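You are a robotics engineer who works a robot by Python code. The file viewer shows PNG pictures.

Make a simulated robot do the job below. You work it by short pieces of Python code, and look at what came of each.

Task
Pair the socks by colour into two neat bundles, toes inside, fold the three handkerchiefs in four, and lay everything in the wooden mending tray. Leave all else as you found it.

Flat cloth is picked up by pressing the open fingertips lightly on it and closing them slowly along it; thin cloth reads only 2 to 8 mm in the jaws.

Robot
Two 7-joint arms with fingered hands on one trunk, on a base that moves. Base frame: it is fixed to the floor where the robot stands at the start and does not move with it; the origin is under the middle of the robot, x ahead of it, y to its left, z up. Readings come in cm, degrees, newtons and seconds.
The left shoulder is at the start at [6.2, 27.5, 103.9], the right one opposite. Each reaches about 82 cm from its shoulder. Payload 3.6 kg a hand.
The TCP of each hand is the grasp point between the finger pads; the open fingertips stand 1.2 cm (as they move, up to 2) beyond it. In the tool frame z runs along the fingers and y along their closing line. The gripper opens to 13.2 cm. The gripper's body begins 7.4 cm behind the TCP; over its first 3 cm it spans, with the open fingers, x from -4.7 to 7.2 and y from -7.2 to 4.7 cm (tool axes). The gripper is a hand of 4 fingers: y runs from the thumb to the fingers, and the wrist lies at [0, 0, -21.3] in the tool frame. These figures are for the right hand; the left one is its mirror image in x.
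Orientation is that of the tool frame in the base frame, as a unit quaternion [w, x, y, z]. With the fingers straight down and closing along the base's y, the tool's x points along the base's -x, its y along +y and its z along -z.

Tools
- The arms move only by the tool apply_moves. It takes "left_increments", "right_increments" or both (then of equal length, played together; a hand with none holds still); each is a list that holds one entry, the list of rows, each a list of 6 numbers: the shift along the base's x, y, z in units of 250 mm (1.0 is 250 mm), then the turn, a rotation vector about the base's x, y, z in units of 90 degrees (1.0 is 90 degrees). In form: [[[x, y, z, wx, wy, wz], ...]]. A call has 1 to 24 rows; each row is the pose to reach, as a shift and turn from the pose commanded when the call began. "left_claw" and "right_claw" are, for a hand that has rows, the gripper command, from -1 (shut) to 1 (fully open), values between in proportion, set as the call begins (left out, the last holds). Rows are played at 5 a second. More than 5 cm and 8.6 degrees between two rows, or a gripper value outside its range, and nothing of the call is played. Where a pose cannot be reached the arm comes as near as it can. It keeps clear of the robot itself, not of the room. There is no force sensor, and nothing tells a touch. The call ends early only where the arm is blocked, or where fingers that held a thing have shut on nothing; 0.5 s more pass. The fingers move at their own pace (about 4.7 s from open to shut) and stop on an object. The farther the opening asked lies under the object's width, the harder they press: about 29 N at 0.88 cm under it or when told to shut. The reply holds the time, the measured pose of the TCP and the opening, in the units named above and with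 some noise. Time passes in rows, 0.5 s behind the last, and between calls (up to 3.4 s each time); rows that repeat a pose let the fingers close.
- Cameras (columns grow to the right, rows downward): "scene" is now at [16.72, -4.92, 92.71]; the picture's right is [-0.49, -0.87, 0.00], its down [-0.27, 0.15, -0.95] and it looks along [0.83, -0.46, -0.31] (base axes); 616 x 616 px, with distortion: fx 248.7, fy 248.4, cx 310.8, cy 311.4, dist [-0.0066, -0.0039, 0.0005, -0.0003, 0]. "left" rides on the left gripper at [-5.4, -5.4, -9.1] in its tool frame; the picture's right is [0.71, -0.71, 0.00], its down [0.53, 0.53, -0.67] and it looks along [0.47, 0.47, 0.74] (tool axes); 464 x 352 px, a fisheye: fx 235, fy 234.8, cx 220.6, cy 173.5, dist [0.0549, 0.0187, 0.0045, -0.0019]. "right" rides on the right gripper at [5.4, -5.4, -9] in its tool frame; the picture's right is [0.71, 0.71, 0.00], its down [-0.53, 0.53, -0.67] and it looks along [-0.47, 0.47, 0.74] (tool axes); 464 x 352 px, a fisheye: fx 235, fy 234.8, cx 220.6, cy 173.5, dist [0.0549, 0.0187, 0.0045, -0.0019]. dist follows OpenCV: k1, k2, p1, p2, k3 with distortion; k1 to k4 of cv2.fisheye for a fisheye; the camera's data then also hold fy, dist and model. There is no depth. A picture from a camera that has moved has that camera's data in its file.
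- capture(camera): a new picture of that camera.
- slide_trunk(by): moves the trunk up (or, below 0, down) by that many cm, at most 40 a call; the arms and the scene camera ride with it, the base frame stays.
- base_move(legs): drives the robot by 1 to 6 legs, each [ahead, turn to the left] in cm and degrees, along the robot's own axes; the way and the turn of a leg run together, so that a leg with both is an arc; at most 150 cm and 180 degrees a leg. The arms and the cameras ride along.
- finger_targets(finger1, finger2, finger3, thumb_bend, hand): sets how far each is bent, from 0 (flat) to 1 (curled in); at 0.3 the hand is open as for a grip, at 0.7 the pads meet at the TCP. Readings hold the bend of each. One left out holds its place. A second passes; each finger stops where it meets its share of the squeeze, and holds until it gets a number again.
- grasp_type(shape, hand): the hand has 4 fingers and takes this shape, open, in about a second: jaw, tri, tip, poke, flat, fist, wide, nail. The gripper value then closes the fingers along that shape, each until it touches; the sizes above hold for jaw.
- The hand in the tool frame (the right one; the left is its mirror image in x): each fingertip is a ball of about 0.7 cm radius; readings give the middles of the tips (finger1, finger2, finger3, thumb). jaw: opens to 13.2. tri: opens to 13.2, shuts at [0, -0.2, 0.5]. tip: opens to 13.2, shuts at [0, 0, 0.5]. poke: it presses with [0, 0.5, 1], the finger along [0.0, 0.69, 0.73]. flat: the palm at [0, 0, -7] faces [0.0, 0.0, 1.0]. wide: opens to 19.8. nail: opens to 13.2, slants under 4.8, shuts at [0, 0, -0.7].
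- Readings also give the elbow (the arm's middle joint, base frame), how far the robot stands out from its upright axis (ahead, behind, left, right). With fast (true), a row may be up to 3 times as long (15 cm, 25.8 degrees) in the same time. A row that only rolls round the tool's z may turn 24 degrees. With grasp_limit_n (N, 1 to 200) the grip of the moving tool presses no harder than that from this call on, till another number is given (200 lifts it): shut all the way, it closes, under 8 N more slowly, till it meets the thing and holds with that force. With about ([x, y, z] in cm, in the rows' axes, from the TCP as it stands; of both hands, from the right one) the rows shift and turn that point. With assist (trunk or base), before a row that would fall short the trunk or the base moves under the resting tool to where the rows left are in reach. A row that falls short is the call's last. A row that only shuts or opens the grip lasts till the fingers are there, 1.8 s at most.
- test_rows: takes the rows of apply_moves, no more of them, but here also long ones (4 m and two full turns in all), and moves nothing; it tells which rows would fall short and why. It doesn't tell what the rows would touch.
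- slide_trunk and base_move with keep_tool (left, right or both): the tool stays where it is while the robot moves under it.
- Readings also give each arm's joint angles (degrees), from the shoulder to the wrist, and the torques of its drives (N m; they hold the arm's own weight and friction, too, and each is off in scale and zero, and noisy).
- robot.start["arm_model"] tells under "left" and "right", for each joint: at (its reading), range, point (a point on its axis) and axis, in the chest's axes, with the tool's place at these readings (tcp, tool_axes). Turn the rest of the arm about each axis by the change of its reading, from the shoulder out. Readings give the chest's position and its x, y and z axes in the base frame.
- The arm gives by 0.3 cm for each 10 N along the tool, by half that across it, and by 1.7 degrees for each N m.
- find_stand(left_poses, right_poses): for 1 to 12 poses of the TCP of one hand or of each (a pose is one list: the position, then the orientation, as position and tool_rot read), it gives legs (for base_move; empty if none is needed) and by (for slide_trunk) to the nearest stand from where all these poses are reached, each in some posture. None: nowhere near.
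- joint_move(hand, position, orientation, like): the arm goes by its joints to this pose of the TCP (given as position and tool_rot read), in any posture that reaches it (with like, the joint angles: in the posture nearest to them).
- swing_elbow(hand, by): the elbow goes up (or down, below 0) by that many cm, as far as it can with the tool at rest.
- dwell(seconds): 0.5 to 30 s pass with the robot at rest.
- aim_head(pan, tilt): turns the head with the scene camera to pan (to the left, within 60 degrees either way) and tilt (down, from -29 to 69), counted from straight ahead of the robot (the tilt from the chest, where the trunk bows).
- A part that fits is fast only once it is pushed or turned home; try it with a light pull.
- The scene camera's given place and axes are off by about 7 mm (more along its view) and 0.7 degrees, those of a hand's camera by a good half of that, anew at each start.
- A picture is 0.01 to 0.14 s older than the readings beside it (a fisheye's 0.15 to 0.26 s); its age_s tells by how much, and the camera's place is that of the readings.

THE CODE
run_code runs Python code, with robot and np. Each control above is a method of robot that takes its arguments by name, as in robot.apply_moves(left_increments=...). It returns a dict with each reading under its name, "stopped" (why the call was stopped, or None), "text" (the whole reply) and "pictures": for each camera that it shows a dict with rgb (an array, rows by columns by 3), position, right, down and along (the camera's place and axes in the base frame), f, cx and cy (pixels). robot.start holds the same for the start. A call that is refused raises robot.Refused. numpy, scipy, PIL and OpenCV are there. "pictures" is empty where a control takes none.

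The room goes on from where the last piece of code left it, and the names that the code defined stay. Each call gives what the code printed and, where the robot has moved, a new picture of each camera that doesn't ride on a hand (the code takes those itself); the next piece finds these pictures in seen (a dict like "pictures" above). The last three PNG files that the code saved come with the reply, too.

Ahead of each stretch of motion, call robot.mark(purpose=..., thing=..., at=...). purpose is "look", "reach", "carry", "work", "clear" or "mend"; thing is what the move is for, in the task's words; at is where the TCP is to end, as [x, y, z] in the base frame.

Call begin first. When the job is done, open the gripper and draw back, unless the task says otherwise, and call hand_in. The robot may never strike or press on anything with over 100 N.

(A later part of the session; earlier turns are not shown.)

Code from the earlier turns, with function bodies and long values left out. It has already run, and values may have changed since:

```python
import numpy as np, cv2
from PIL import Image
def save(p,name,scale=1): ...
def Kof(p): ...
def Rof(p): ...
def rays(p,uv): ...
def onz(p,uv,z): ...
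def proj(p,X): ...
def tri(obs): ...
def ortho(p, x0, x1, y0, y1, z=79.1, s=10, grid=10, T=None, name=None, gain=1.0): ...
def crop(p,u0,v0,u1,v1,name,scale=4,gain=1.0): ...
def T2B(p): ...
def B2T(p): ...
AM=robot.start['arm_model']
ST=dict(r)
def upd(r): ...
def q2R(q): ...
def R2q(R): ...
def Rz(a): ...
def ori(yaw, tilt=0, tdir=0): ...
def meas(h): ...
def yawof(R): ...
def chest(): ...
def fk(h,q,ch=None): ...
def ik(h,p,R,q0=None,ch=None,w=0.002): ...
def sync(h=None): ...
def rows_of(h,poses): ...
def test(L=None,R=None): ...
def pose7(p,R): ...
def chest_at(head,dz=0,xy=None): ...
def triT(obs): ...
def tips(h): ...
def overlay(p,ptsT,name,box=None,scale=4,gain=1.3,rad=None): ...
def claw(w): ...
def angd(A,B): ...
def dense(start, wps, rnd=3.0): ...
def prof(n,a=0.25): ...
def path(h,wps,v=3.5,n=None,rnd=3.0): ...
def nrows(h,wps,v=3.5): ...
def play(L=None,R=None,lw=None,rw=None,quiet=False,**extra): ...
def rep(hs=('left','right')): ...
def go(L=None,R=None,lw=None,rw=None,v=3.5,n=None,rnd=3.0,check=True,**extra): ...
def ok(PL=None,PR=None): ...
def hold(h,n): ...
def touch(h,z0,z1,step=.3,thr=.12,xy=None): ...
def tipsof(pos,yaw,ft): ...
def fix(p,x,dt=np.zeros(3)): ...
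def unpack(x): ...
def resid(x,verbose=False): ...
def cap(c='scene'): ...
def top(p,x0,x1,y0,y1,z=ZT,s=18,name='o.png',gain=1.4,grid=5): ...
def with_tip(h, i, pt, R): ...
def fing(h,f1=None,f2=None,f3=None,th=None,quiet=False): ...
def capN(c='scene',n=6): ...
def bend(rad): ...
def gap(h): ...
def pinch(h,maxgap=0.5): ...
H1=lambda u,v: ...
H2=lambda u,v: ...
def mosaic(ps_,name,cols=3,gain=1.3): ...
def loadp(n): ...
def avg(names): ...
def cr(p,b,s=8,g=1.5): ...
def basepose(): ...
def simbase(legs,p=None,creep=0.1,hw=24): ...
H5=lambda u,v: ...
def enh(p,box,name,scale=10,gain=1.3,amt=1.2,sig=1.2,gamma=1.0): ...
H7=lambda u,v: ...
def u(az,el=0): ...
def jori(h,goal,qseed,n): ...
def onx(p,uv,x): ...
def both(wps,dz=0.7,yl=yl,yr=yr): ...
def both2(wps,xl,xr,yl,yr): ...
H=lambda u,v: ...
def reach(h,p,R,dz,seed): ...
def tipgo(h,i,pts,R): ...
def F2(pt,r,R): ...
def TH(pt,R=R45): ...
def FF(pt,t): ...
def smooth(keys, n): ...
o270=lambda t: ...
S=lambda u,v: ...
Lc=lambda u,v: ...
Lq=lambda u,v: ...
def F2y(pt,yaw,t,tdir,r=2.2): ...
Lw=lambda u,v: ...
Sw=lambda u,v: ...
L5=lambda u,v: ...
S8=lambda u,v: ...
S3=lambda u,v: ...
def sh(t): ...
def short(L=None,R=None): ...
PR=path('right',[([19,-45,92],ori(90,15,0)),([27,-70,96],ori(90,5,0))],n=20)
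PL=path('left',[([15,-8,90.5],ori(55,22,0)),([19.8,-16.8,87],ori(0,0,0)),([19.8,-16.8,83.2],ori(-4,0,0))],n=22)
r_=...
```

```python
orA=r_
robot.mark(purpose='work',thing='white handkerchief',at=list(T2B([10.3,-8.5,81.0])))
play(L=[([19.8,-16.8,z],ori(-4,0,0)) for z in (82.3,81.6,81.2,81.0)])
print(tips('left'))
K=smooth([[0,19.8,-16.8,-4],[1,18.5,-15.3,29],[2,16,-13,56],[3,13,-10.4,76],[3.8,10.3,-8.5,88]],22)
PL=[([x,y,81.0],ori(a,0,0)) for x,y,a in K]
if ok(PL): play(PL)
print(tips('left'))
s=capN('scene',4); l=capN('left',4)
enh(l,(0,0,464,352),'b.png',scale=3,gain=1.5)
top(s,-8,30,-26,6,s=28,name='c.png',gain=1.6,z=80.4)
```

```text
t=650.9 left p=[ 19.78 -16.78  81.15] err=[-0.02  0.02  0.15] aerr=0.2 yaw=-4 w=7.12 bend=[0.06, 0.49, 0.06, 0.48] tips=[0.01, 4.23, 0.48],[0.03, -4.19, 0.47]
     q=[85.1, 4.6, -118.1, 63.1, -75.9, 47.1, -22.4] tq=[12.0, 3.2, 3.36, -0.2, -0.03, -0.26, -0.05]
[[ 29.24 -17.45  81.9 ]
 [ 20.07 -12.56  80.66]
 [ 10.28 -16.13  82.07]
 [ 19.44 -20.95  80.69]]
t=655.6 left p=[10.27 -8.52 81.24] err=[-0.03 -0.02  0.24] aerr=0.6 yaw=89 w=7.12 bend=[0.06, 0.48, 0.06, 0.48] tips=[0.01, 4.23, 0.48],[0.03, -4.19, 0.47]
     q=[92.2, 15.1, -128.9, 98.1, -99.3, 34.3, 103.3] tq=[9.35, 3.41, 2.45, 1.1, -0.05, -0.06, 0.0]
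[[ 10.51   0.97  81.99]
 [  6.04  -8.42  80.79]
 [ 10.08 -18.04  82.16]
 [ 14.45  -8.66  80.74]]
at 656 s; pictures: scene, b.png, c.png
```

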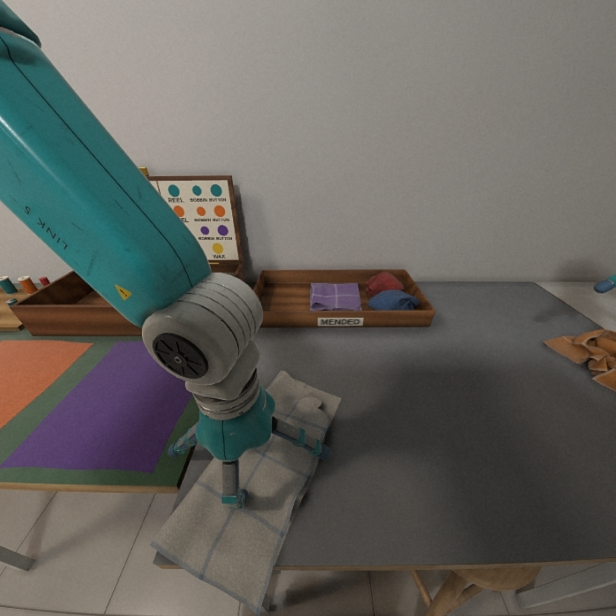

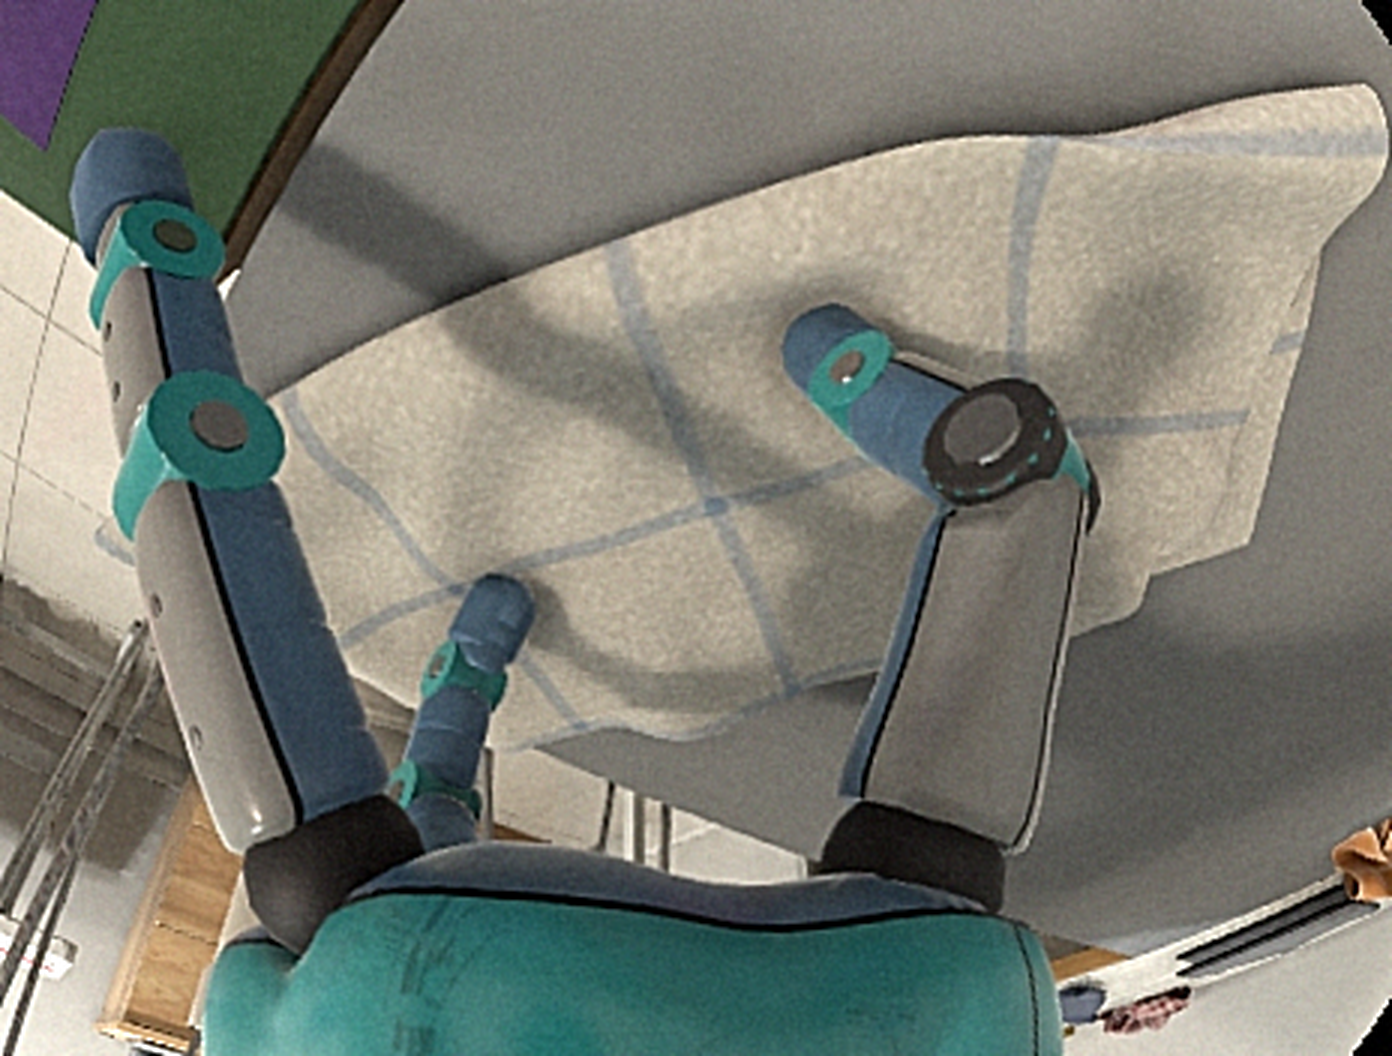

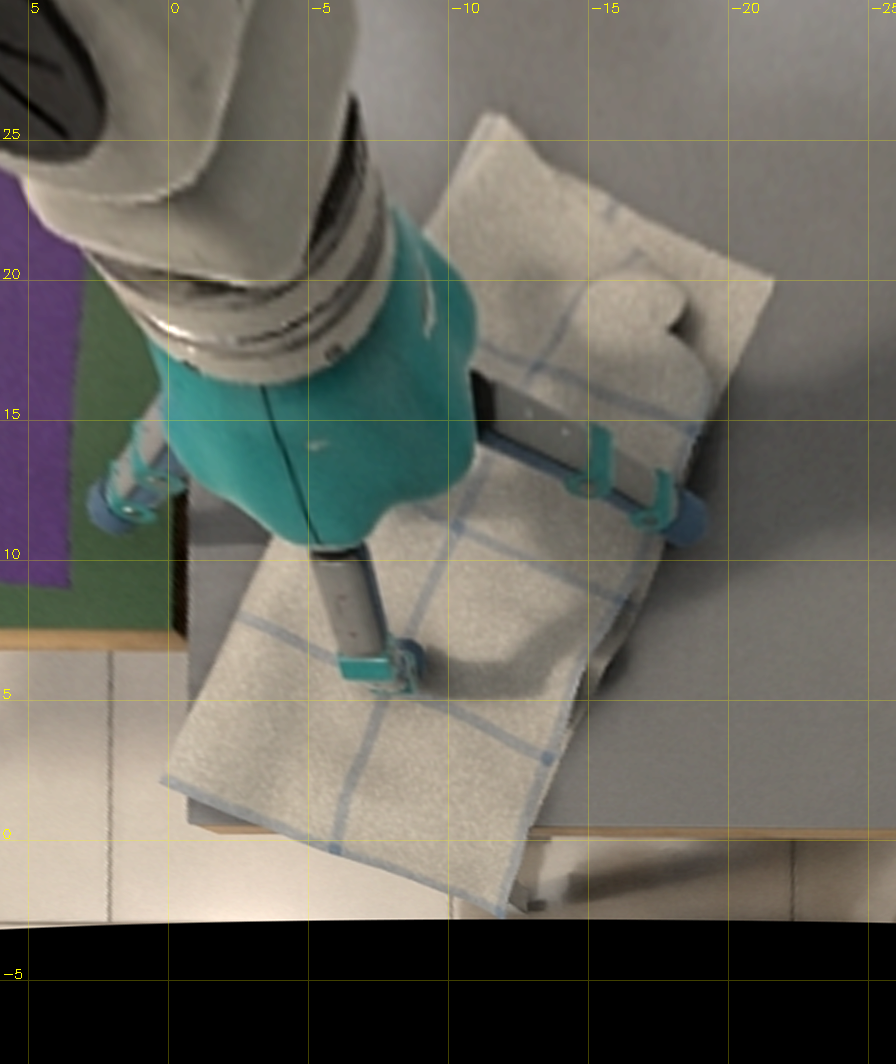

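```python
def piv(fx,fy,a,z,t):
    d=np.radians(a-90); return ([fx+4.23*np.cos(d),fy+4.23*np.sin(d),z],ori(a,t,a+90))
robot.mark(purpose='work',thing='white handkerchief',at=list(T2B(piv(3.6,-8.6,116,80.9,1)[0])))
K=smooth([[0,6.07,-8.35,88],[1,5.2,-8.5,102],[2,3.6,-8.6,116]],10)
PL=[piv(6.07,-8.35,88,80.88,1.2)]+[piv(x,y,a,80.88,1.2) for x,y,a in K]
if ok(PL): play(PL)
print(tips('left'))
s=capN('scene',4); l=capN('left',4)
enh(l,(0,0,464,352),'b.png',scale=3,gain=1.5)
top(s,-8,30,-26,6,s=28,name='c.png',gain=1.6,z=80.4)
```

```text
t=658.1 left p=[ 7.46 -6.73 81.22] err=[0.05 0.02 0.34] aerr=0.4 yaw=116 w=7.16 bend=[0.06, 0.49, 0.06, 0.48] tips=[0.01, 4.23, 0.48],[0.0, -4.26, 0.44]
     q=[89.2, 19.6, -127.1, 105.5, -110.2, 37.9, 138.7] tq=[9.08, 2.43, 2.36, 1.61, 0.16, -0.12, 0.09]
[[  3.29   1.8   81.96]
 [  3.66  -8.6   80.8 ]
 [ 11.69 -15.25  82.15]
 [ 11.28  -4.86  80.72]]
at 659 s; pictures: scene, b.png, c.png
```

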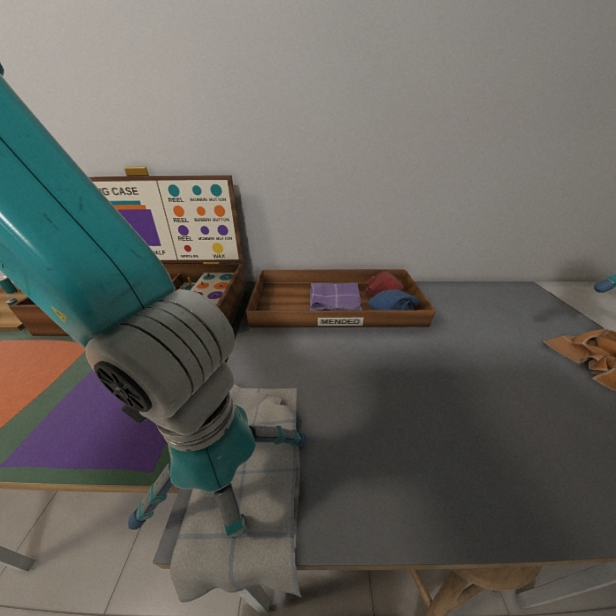

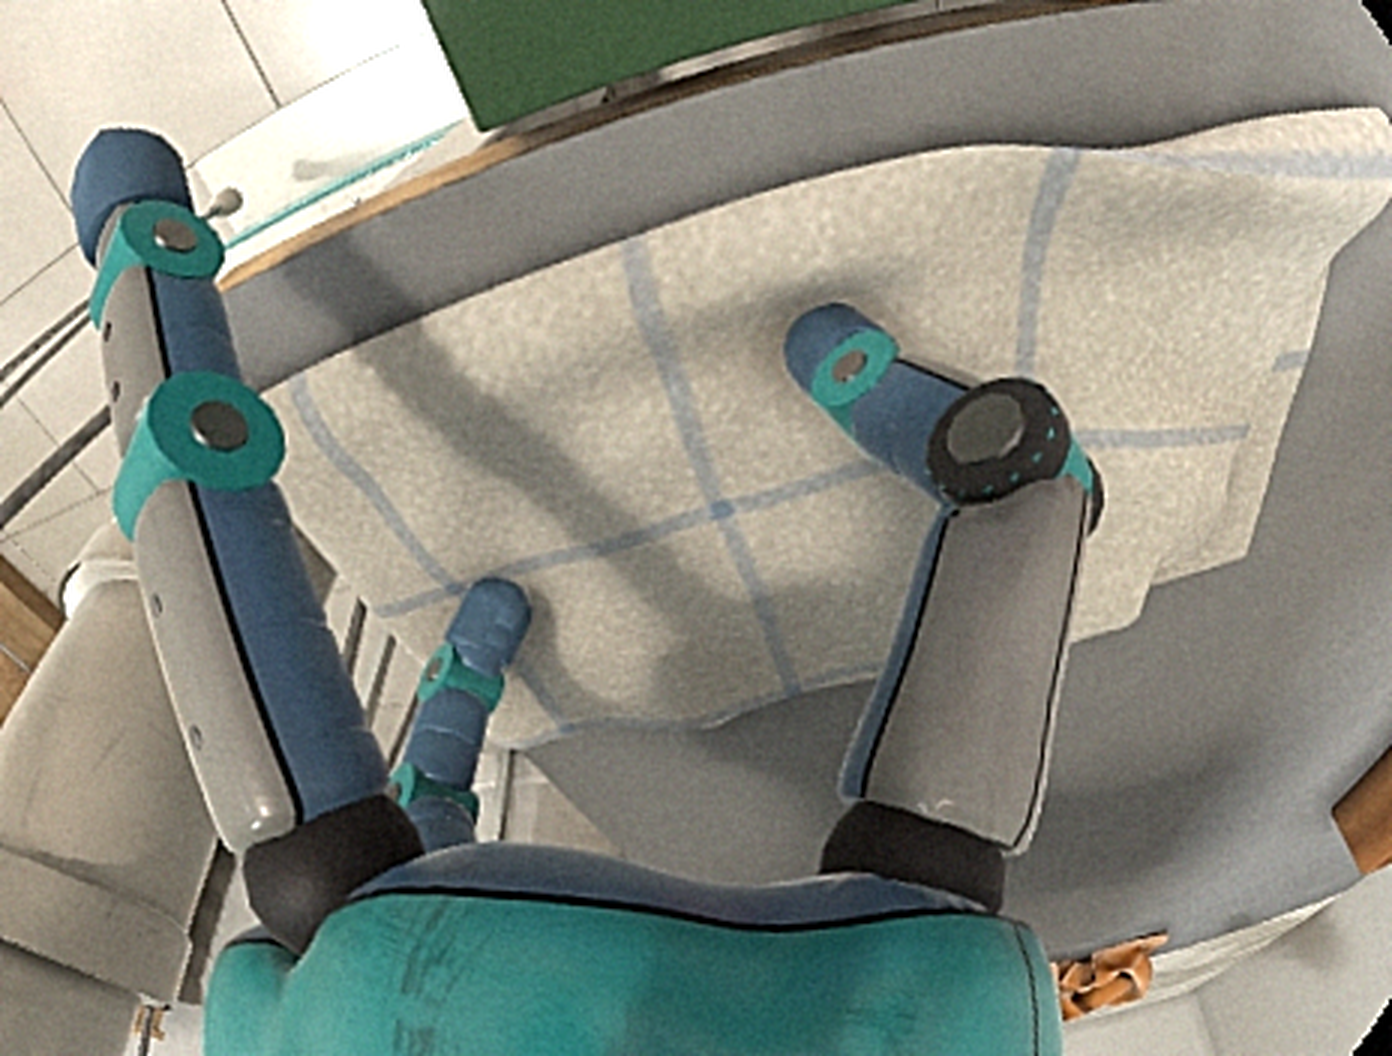

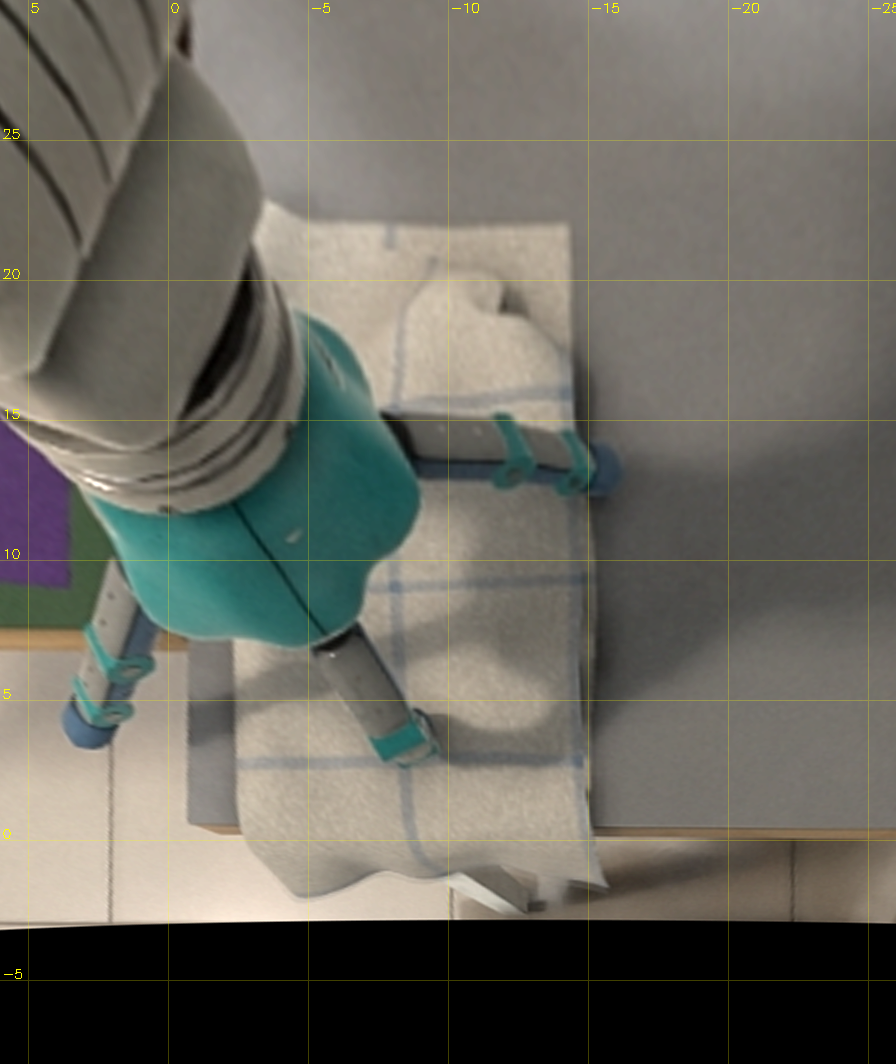

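```python
play(L=[piv(x,-8.6,116,80.88,1.2) for x in (3.3,3.0,2.8,2.8)],quiet=True)
y=-8.5
robot.mark(purpose='reach',thing='white handkerchief',at=list(T2B(FF([-6,y,77],38)[0])))
W=[piv(2.8,-8.6,116,84.0,0),([2,-7.3,84.5],ori(105,12,0)),FF([-5.8,y,81.5],24),FF([-6.3,y,77],38)]
PL=path('left',W,v=2.6,rnd=1.5); print(len(PL),short(L=PL[:24]))
for p,R in PL: print(np.round(p,1),np.round(p+R@np.array([0,-7.3,.5]),1))
```

```text
15 ok
[ 6.6 -6.7 81.8] [13.2 -3.5 81.2]
[ 6.6 -6.8 83.1] [13.1 -3.6 82.5]
[ 6.1 -6.8 84. ] [12.7 -3.8 83.7]
[ 4.9 -7.  84.2] [11.7 -4.2 84.2]
[ 3.6 -7.1 84.3] [10.5 -4.8 84.8]
[ 2.3 -7.3 84.4] [ 9.3 -5.3 85.3]
[ 0.7 -7.5 84.1] [ 7.7 -6.  85.4]
[-1.  -7.8 83.6] [ 6.  -6.7 85.2]
[-2.8 -8.1 83. ] [ 4.2 -7.4 85. ]
[-4.5 -8.4 82.5] [ 2.4 -8.1 84.8]
[-5.5 -8.5 81.5] [ 1.3 -8.5 84.3]
[-5.7 -8.5 80.2] [ 0.9 -8.5 83.4]
[-5.8 -8.5 79.1] [ 0.5 -8.5 82.8]
[-6.  -8.5 78.3] [ 0.2 -8.5 82.2]
[-6.  -8.5 77.8] [ 0.  -8.5 81.9]
at 660 s; pictures: scene
```

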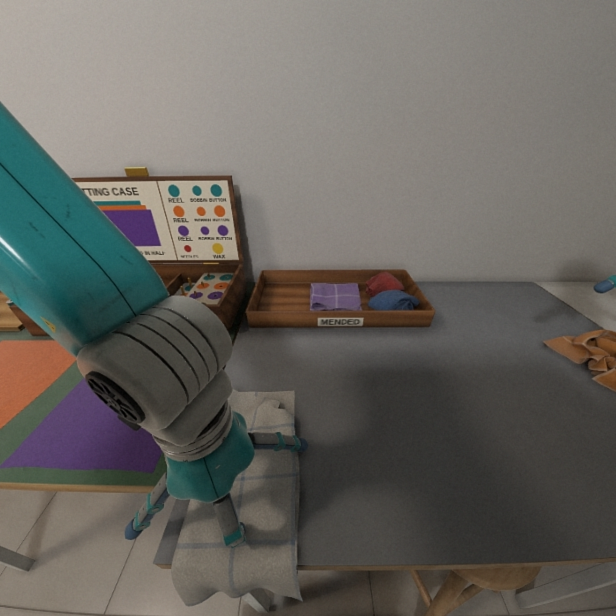

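```python
play(L=PL[:4],quiet=True)
fing('left',f1=0.03,f2=0.70,f3=0.03,th=0.03)
play(L=PL[4:])
print(tips('left'))
s=capN('scene',4); l=capN('left',6)
enh(l,(0,0,464,352),'b.png',scale=3,gain=1.5)
enh(s,(130,480,340,616),'a.png',scale=6,gain=1.8)
```

```text
left [0.06, 0.51, 0.02, 0.39] [[-9.49, 0.01, -0.75], [-0.01, 3.81, 0.85], [9.82, 0.01, -1.13], [-0.02, -7.16, 0.14]]
t=665.2 left p=[-6.05 -8.53 77.92] err=[-0.01 -0.03  0.11] aerr=0.2 yaw=90 w=12.32 bend=[0.05, 0.66, 0.02, 0.15] tips=[-0.04, 1.07, 0.73],[-0.01, -10.01, -1.3]
     q=[61.2, -5.4, -136.5, 113.0, -159.6, 101.9, 160.4] tq=[6.05, -0.96, 3.14, 3.67, -0.15, 0.19, 0.02]
[[ -6.56   1.05  78.58]
 [ -6.45  -8.5   76.69]
 [ -6.76 -18.35  78.84]
 [  1.03  -8.49  85.11]]
at 665 s; pictures: scene, b.png, a.png
```

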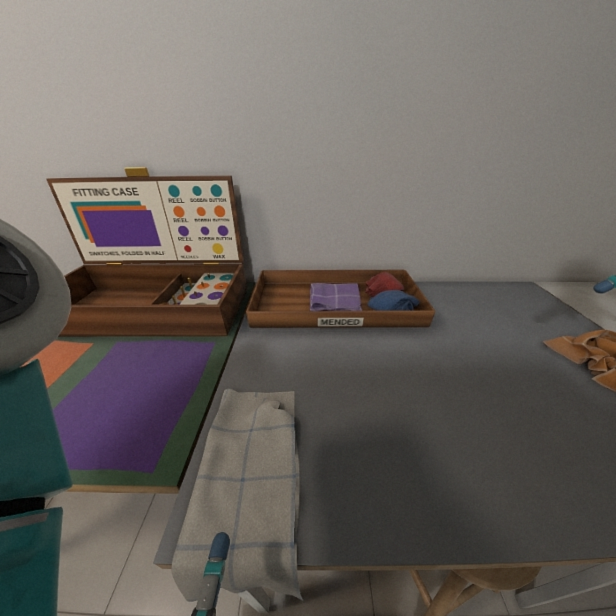

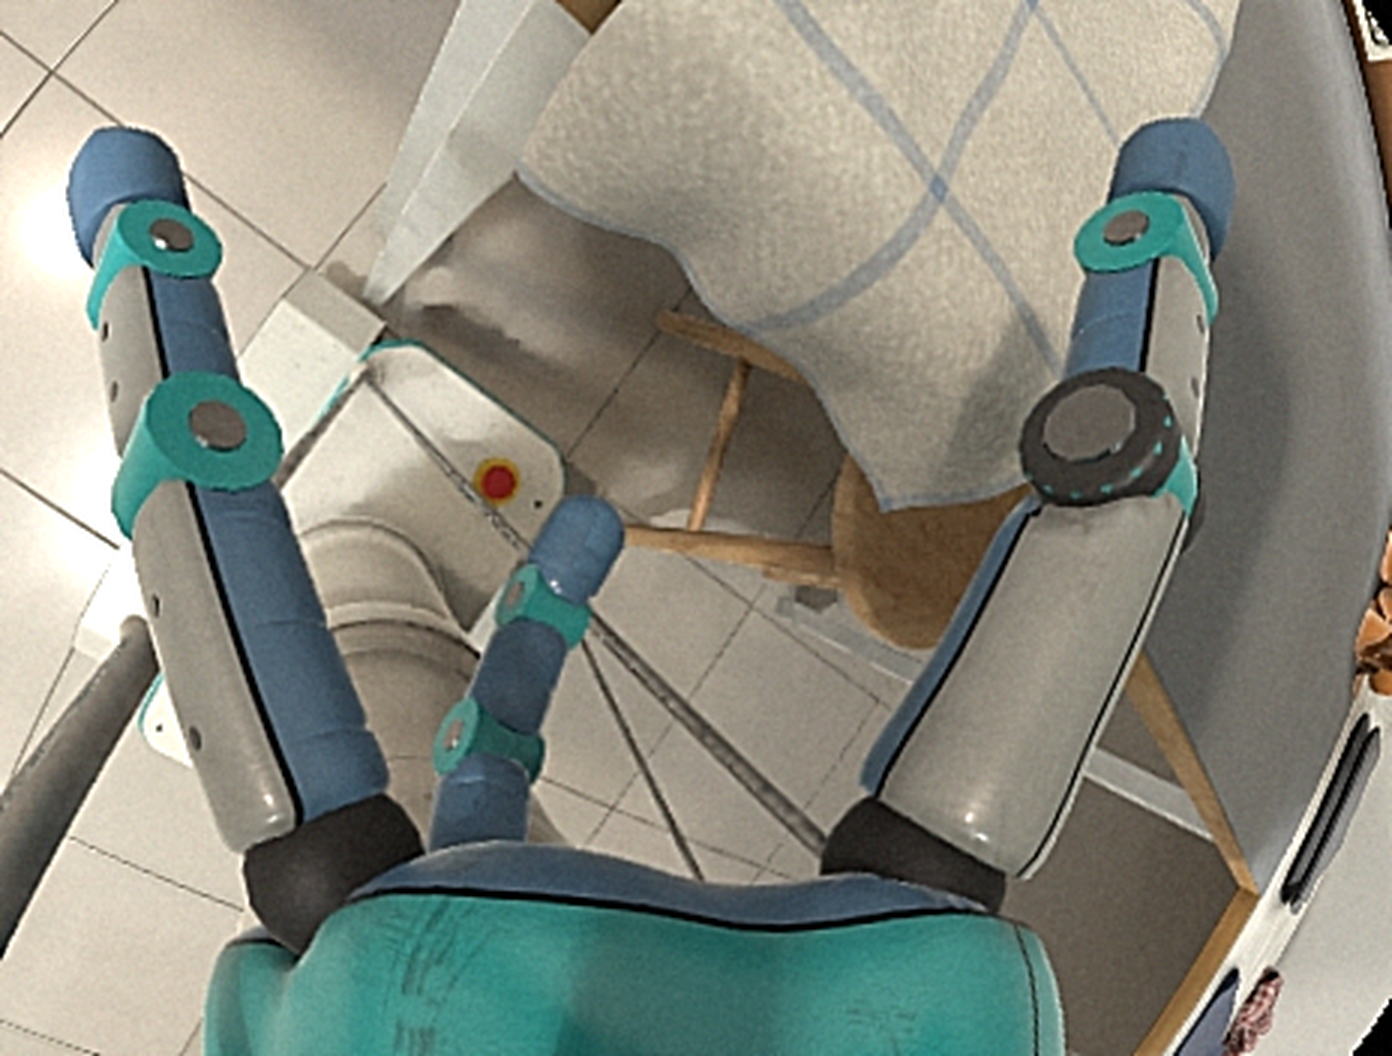

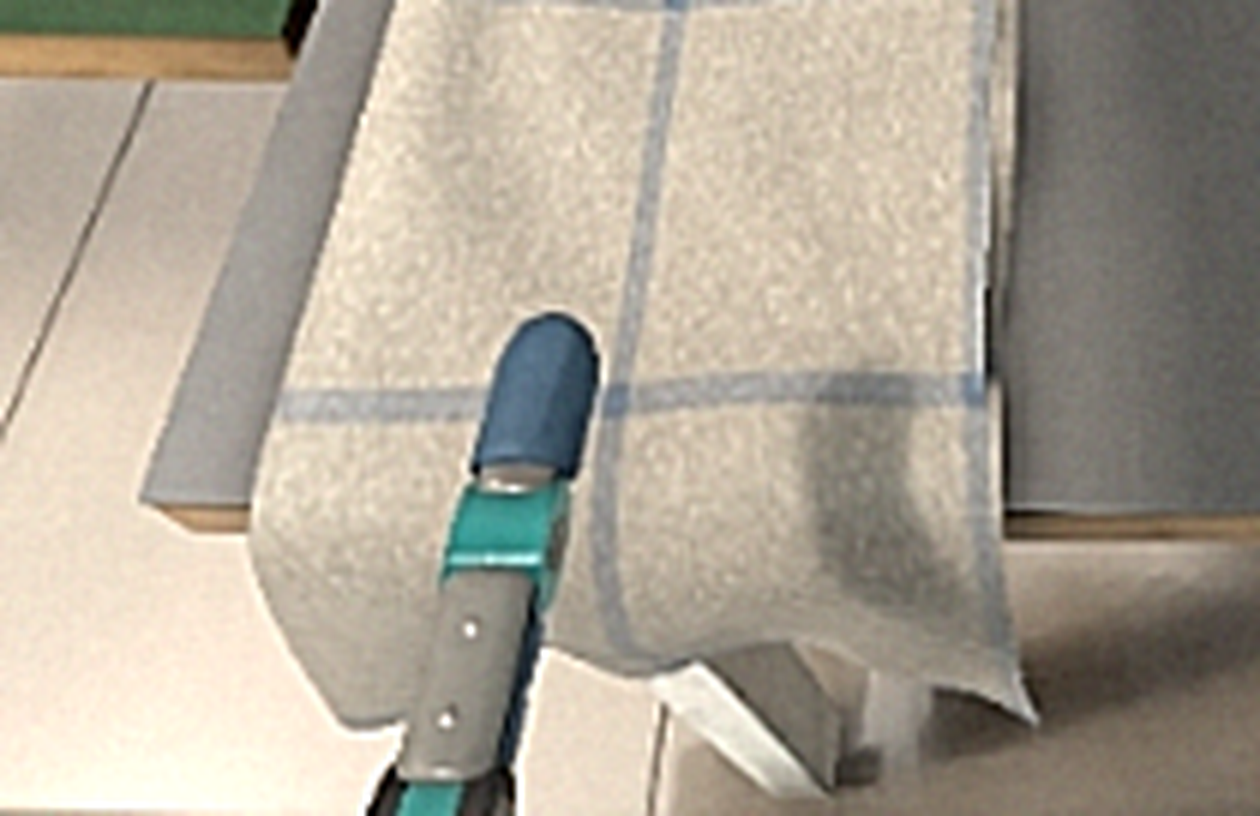

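```python
for a,b in [((248.0,108.7),(237.3,590.6)),((171.5,57.5),(186.3,599.7)),((294.5,169.5),(302.3,600)),((312.3,62.3),(232,546.2))]:
    print(triT([(l,a),(s,b)]))
r=upd(robot.capture(camera='left')); print(ST['left_bend'],ST['left_fingertips'])
y=-8.5
for x,z in [(-5,75),(-4.2,73.6),(2.2,73.6)]:
    p,R=FF([x,y,z],44); print(np.round(np.array(ST['left_fingertips'])@R.T+p,1).tolist())
```

```text
(array([-0.96, -8.91, 75.96]), array([0.18, 0.18]))
(array([-1.44, -3.2 , 74.5 ]), array([0.11, 0.11]))
(array([ -1.54, -15.78,  75.43]), array([0.1, 0.1]))
(array([ 1.88, -8.46, 80.15]), array([0.11, 0.11]))
[0.05, 0.66, 0.02, 0.15] [[-9.58, -0.03, -0.86], [-0.04, 1.07, 0.73], [9.82, 0.01, -1.13], [-0.01, -10.01, -1.3]]
[[-5.4, 1.1, 76.5], [-5.1, -8.5, 74.6], [-5.6, -18.3, 76.6], [1.5, -8.5, 83.7]]
[[-4.6, 1.1, 75.1], [-4.3, -8.5, 73.2], [-4.8, -18.3, 75.2], [2.3, -8.5, 82.3]]
[[1.8, 1.1, 75.1], [2.1, -8.5, 73.2], [1.6, -18.3, 75.2], [8.7, -8.5, 82.3]]
at 665 s; pictures: none, as the robot has not moved
```

```python
fing('left',f2=0.755)
R44=ori(90,44,0); y=-8.7
T_=np.array(ST['left_fingertips'])
pts=[(-5.4,74.8),(-4.0,73.8),(2.0,73.7),(2.0,74.4),(1.8,75.0),(1.2,75.5),(0.3,75.9),(-0.7,76.4),(-1.5,77.1),(-2.2,78.0),(-2.6,79.3)]
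for x,z in pts:
    p,R=with_tip('left',1,[x,y,z],R44); tt=T_@R.T+p
    e=np.array([0.7,0,78.1])-p; yy=-(e@R[:,1]); zz=e@R[:,2]
    print((x,z),'side',np.round(tt[2],1),'thumb',np.round(tt[3],1),'edge off plane %.2f along %.2f'%(yy,zz))
```

```text
left [0.05, 0.74, 0.02, 0.08] [[-9.59, -0.01, -0.9], [0.0, -0.03, 0.02], [9.82, 0.01, -1.13], [0.08, -10.27, -1.63]]
(-5.4, 74.8) side [ -6.2 -18.5  75.6] thumb [ 0.8 -8.8 83.1] edge off plane 6.71 along 1.88
(-4.0, 73.8) side [ -4.8 -18.5  74.6] thumb [ 2.2 -8.8 82.1] edge off plane 6.40 along 0.19
(2.0, 73.7) side [  1.2 -18.5  74.5] thumb [ 8.2 -8.8 82. ] edge off plane 2.15 along -4.05
(2.0, 74.4) side [  1.2 -18.5  75.2] thumb [ 8.2 -8.8 82.7] edge off plane 1.67 along -3.54
(1.8, 75.0) side [  1.  -18.5  75.8] thumb [ 8.  -8.8 83.3] edge off plane 1.39 along -2.97
(1.2, 75.5) side [  0.4 -18.5  76.3] thumb [ 7.4 -8.8 83.8] edge off plane 1.48 along -2.20
(0.3, 75.9) side [ -0.5 -18.5  76.7] thumb [ 6.5 -8.8 84.2] edge off plane 1.85 along -1.28
(-0.7, 76.4) side [ -1.5 -18.5  77.2] thumb [ 5.5 -8.8 84.7] edge off plane 2.22 along -0.23
(-1.5, 77.1) side [ -2.3 -18.5  77.9] thumb [ 4.7 -8.8 85.4] edge off plane 2.31 along 0.83
(-2.2, 78.0) side [ -3.  -18.5  78.8] thumb [ 4.  -8.8 86.3] edge off plane 2.19 along 1.96
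(-2.6, 79.3) side [ -3.4 -18.5  80.1] thumb [ 3.6 -8.8 87.6] edge off plane 1.57 along 3.18
at 666 s; pictures: scene
```

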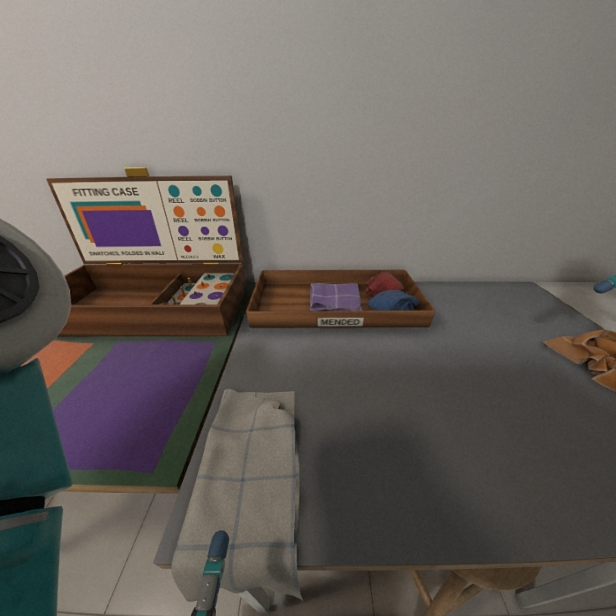

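```python
robot.mark(purpose='reach',thing='white handkerchief',at=list(T2B(with_tip('left',1,[-2.6,y,79.3],R44)[0])))
W=tipgo('left',1,[[x,y,z] for x,z in pts],R44)
P1=path('left',W[:3],v=1.6,rnd=1.0); print(len(P1))
P2=W[3:]
if ok(P1+P2):
    play(L=P1+P2)
    print(tips('left'))
    s=capN('scene',6); l=capN('left',6)
    enh(l,(0,0,464,352),'b.png',scale=3,gain=1.5)
    enh(s,(130,480,340,616),'a.png',scale=6,gain=1.8)
```

```text
9
NOT PLAYED: ["left hand would fall short: row 3, 4 (row 3: the arm would meet the robot's body; short by 0.5 cm and 1.0 degrees; another posture of the arm reaches the last pose; with assist the robot looks for a place from which the rows are in reach)"]
at 666 s; pictures: scene
```

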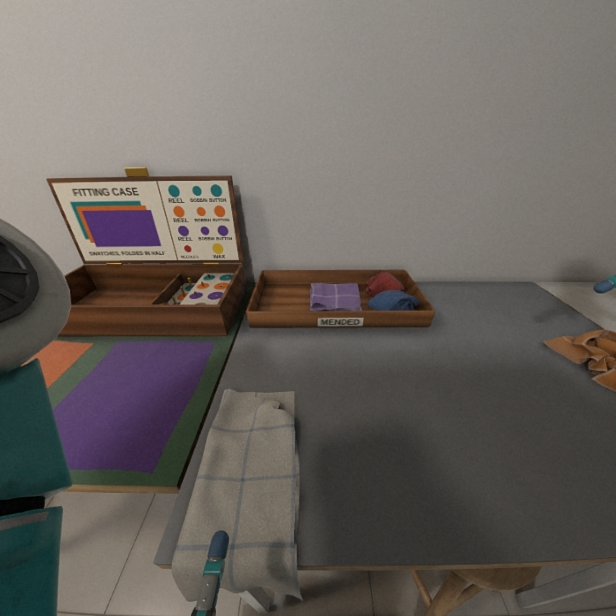

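```python
tl=[39,40,44]+[44]*8
pts[0]=(-4.8,75.2); pts[1]=(-3.3,73.9)
W=[with_tip('left',1,[x,y,z],ori(90,t,0)) for (x,z),t in zip(pts,tl)]
P1=path('left',W[:3],v=1.6,rnd=1.0); print(len(P1))
P2=W[3:]
if ok(P1+P2):
    play(L=P1+P2)
    print(tips('left'))
    s=capN('scene',6); l=capN('left',6)
    enh(l,(0,0,464,352),'b.png',scale=3,gain=1.5)
    enh(s,(130,480,340,616),'a.png',scale=6,gain=1.8)
```

```text
8
t=670.2 left p=[-2.67 -8.67 79.34] err=[-0.03  0.03  0.05] aerr=0.3 yaw=90 w=12.12 bend=[0.04, 0.75, 0.04, 0.31] tips=[0.03, -0.12, 0.04],[-0.01, -9.57, -1.01]
     q=[64.6, -5.5, -136.6, 112.5, -160.1, 104.2, 161.0] tq=[5.7, 0.11, 3.12, 3.49, -0.2, 0.33, 0.02]
[[ -3.29   0.92  79.94]
 [ -2.56  -8.7   79.39]
 [ -3.45 -18.33  80.24]
 [  3.51  -8.62  86.71]]
at 670 s; pictures: scene, b.png, a.png
```

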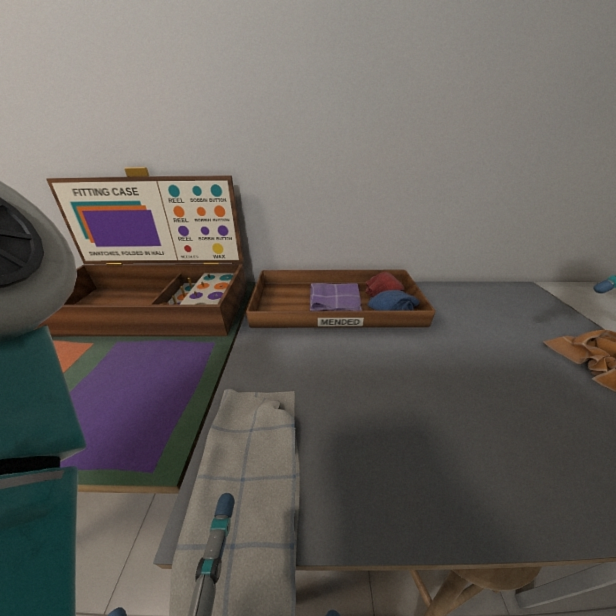

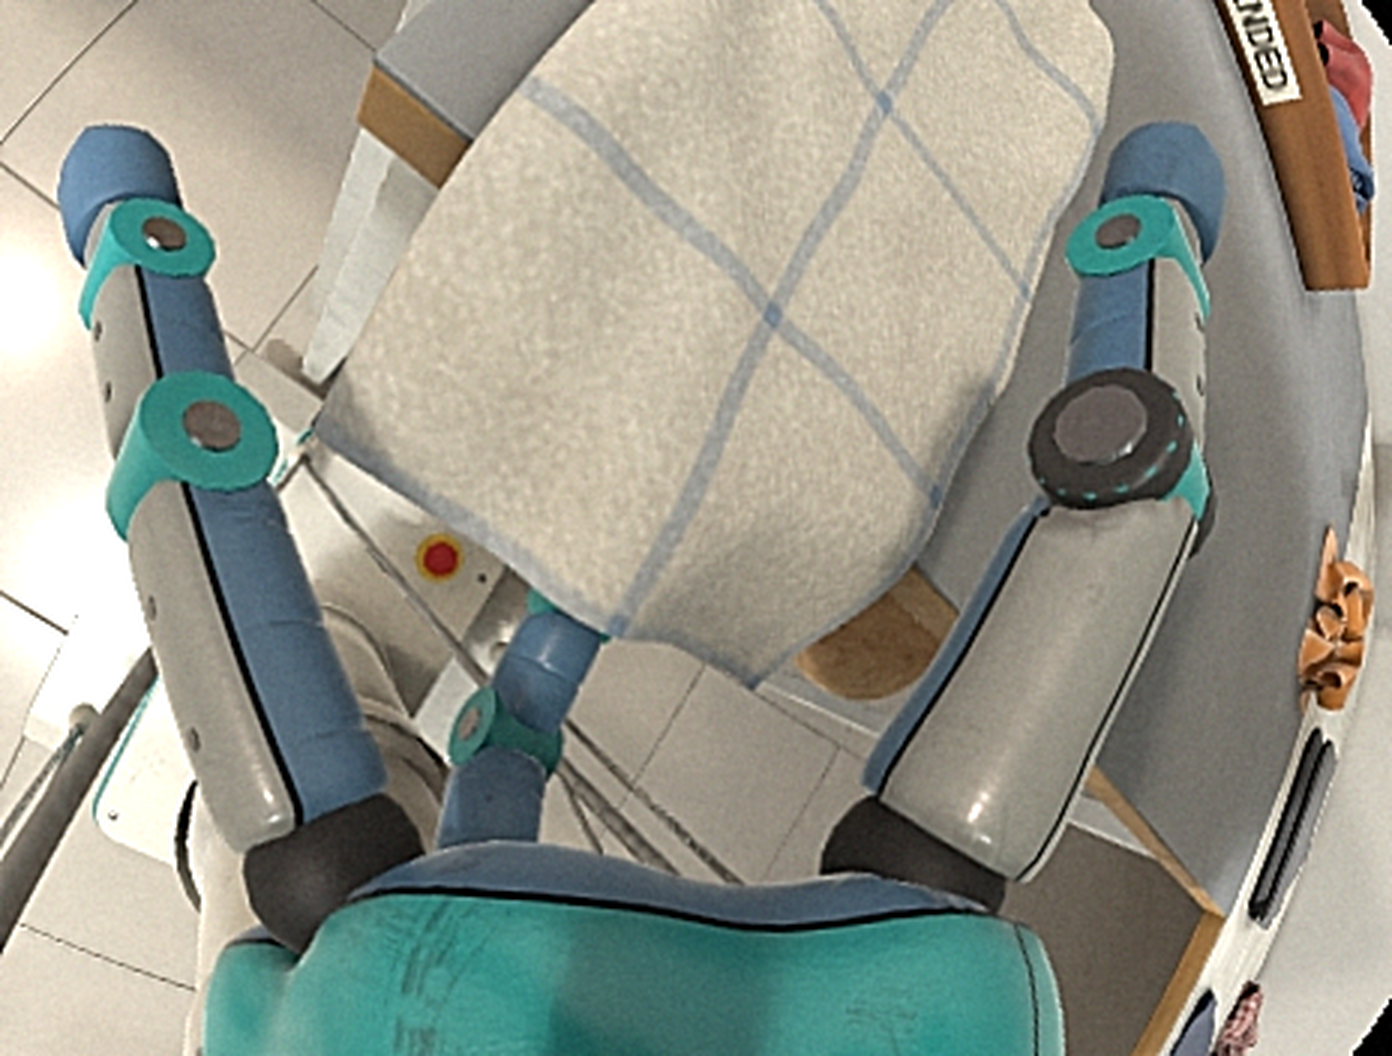

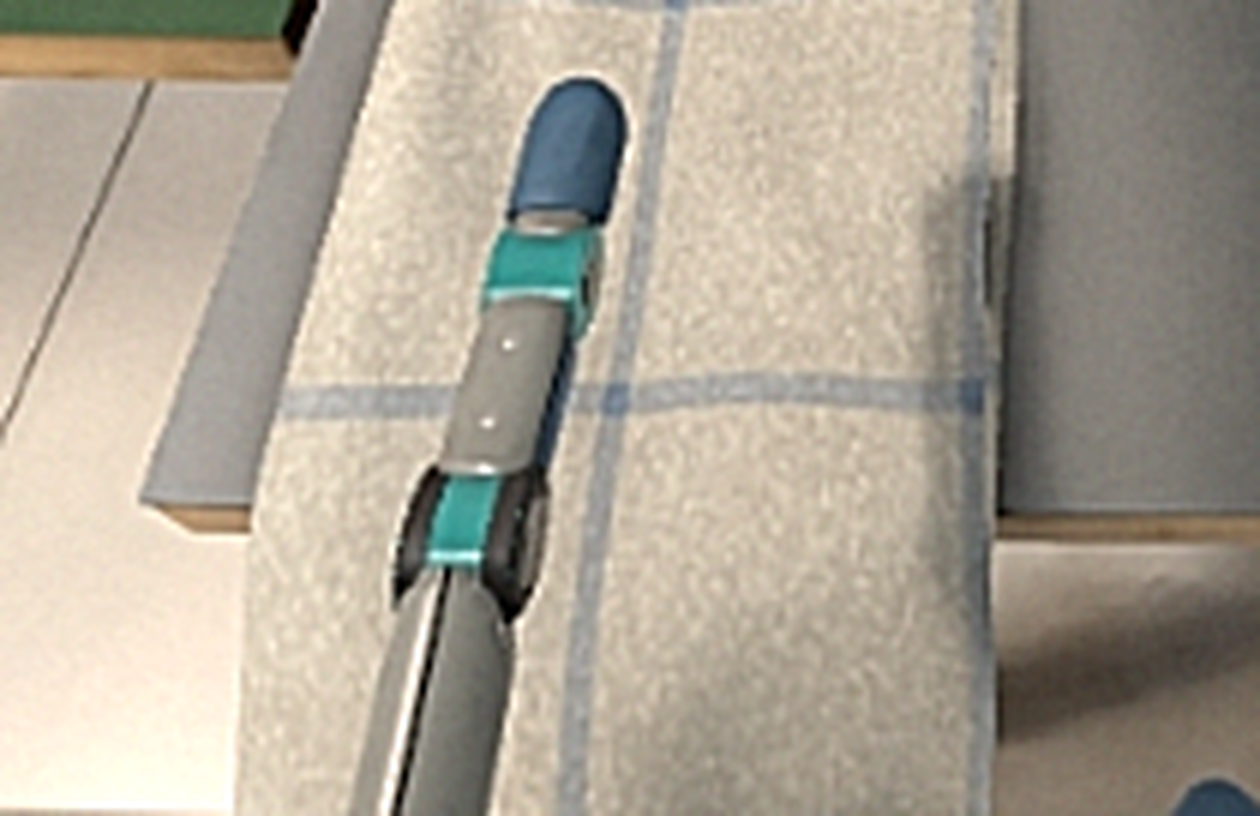

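```python
robot.mark(purpose='reach',thing='white handkerchief',at=list(T2B([-1.2,-8.7,80.7])))
play(L=[(p,R44) for p in ([-2.2,-8.7,79.4],[-1.6,-8.7,79.5],[-1.2,-8.7,79.8],[-1.15,-8.7,80.3],[-1.2,-8.7,80.7])],quiet=True)
fing('left',f2=0.71,th=0.70)
s=capN('scene',4); l=capN('left',4)
enh(l,(0,0,464,352),'b.png',scale=3,gain=1.5)
print(tips('left'))
```

```text
left [0.0, 0.71, 0.04, 0.45] [[-10.22, -0.03, -1.53], [0.03, 0.48, 0.44], [9.66, -0.03, -1.15], [0.01, -5.99, 0.64]]
[[ -2.28   1.52  81.89]
 [ -1.28  -8.73  80.14]
 [ -2.02 -18.36  81.66]
 [  3.52  -8.7   84.49]]
at 673 s; pictures: scene, b.png
```

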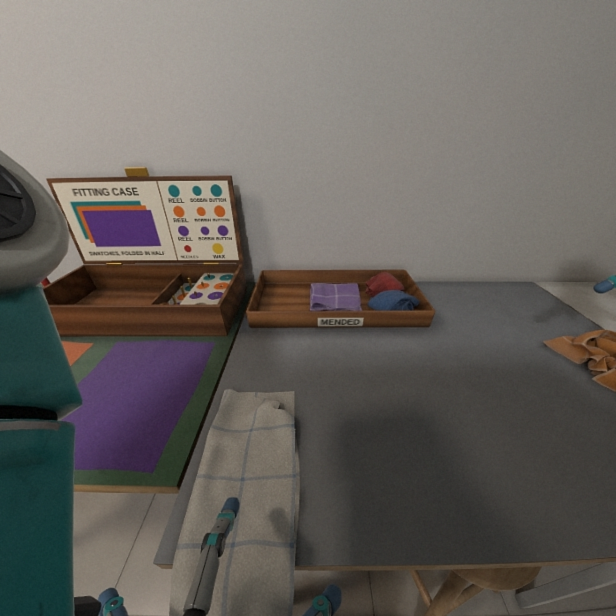

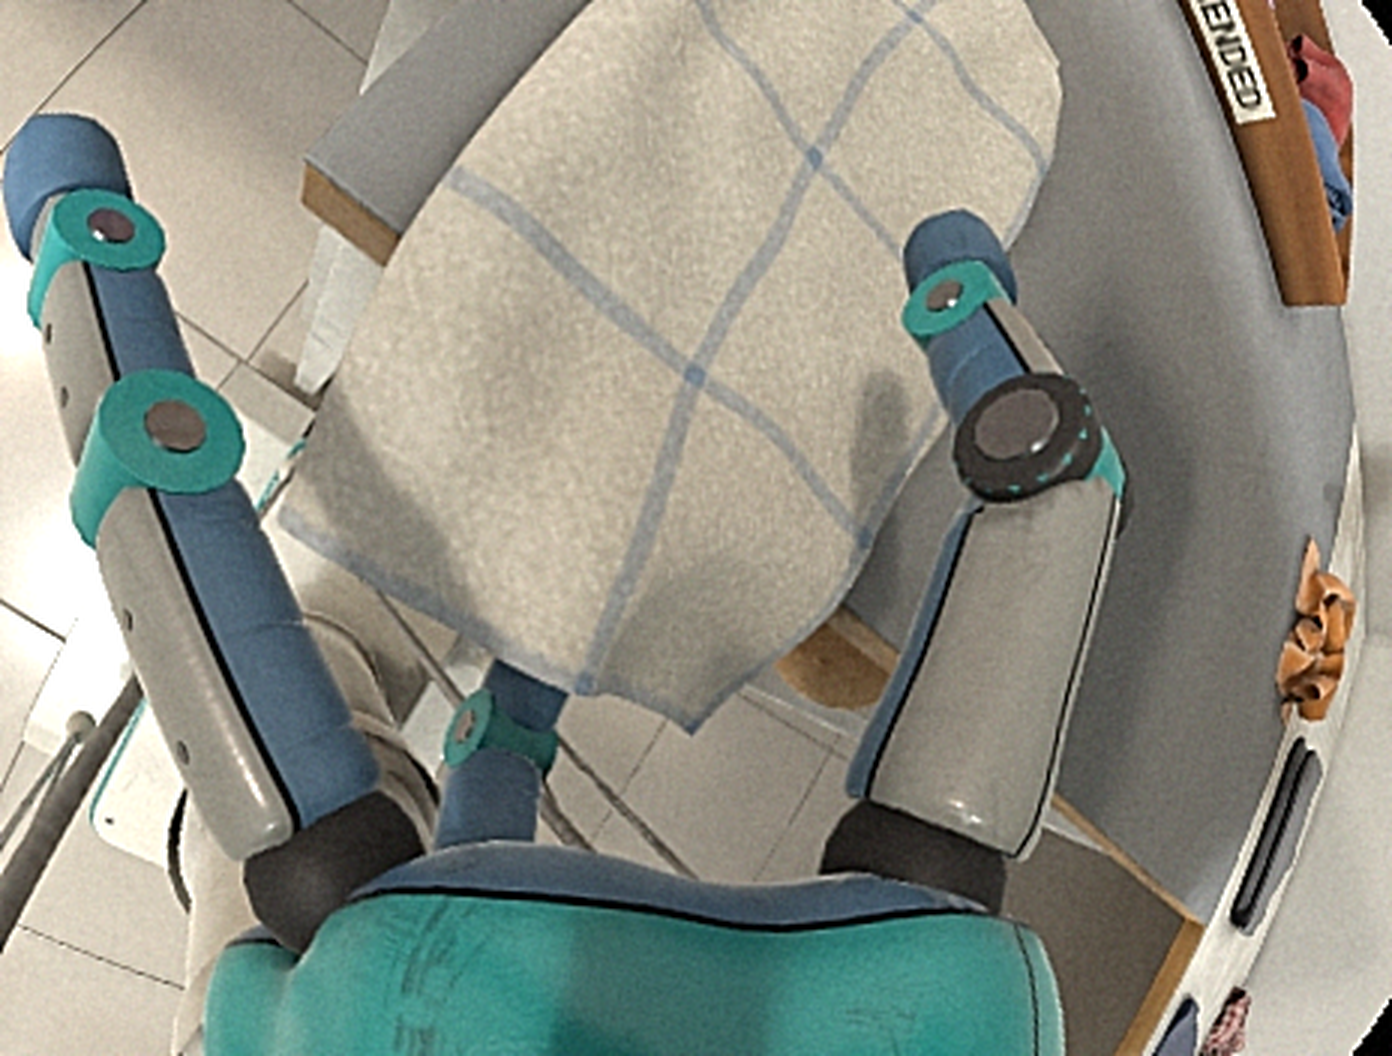

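```python
play(L=hold('left',6))
if ST['left_fingertips'][3][1]>-2.2:
    play(L=hold('left',6),lw=0)
s=capN('scene',4); l=capN('left',4)
enh(l,(0,0,464,352),'b.png',scale=3,gain=1.5)
print(tips('left'),ST['left_fingertips'])
```

```text
t=674.7 left p=[-1.23 -8.7  80.79] err=[-0.03 -0.    0.09] aerr=0.2 yaw=90 w=9.28 bend=[0.0, 0.71, 0.04, 0.63] tips=[0.03, 0.48, 0.44],[0.05, -2.52, 0.86]
     q=[67.6, -3.5, -134.4, 115.1, -159.4, 103.8, 160.0] tq=[6.87, 0.27, 3.51, 3.49, -0.23, 0.28, 0.05]
[[ -2.26   1.52  81.87]
 [ -1.27  -8.73  80.14]
 [ -2.01 -18.36  81.67]
 [  1.18  -8.75  81.93]] [[-10.22, -0.03, -1.53], [0.03, 0.48, 0.44], [9.66, -0.03, -1.15], [0.05, -2.52, 0.86]]
at 675 s; pictures: scene, b.png
```

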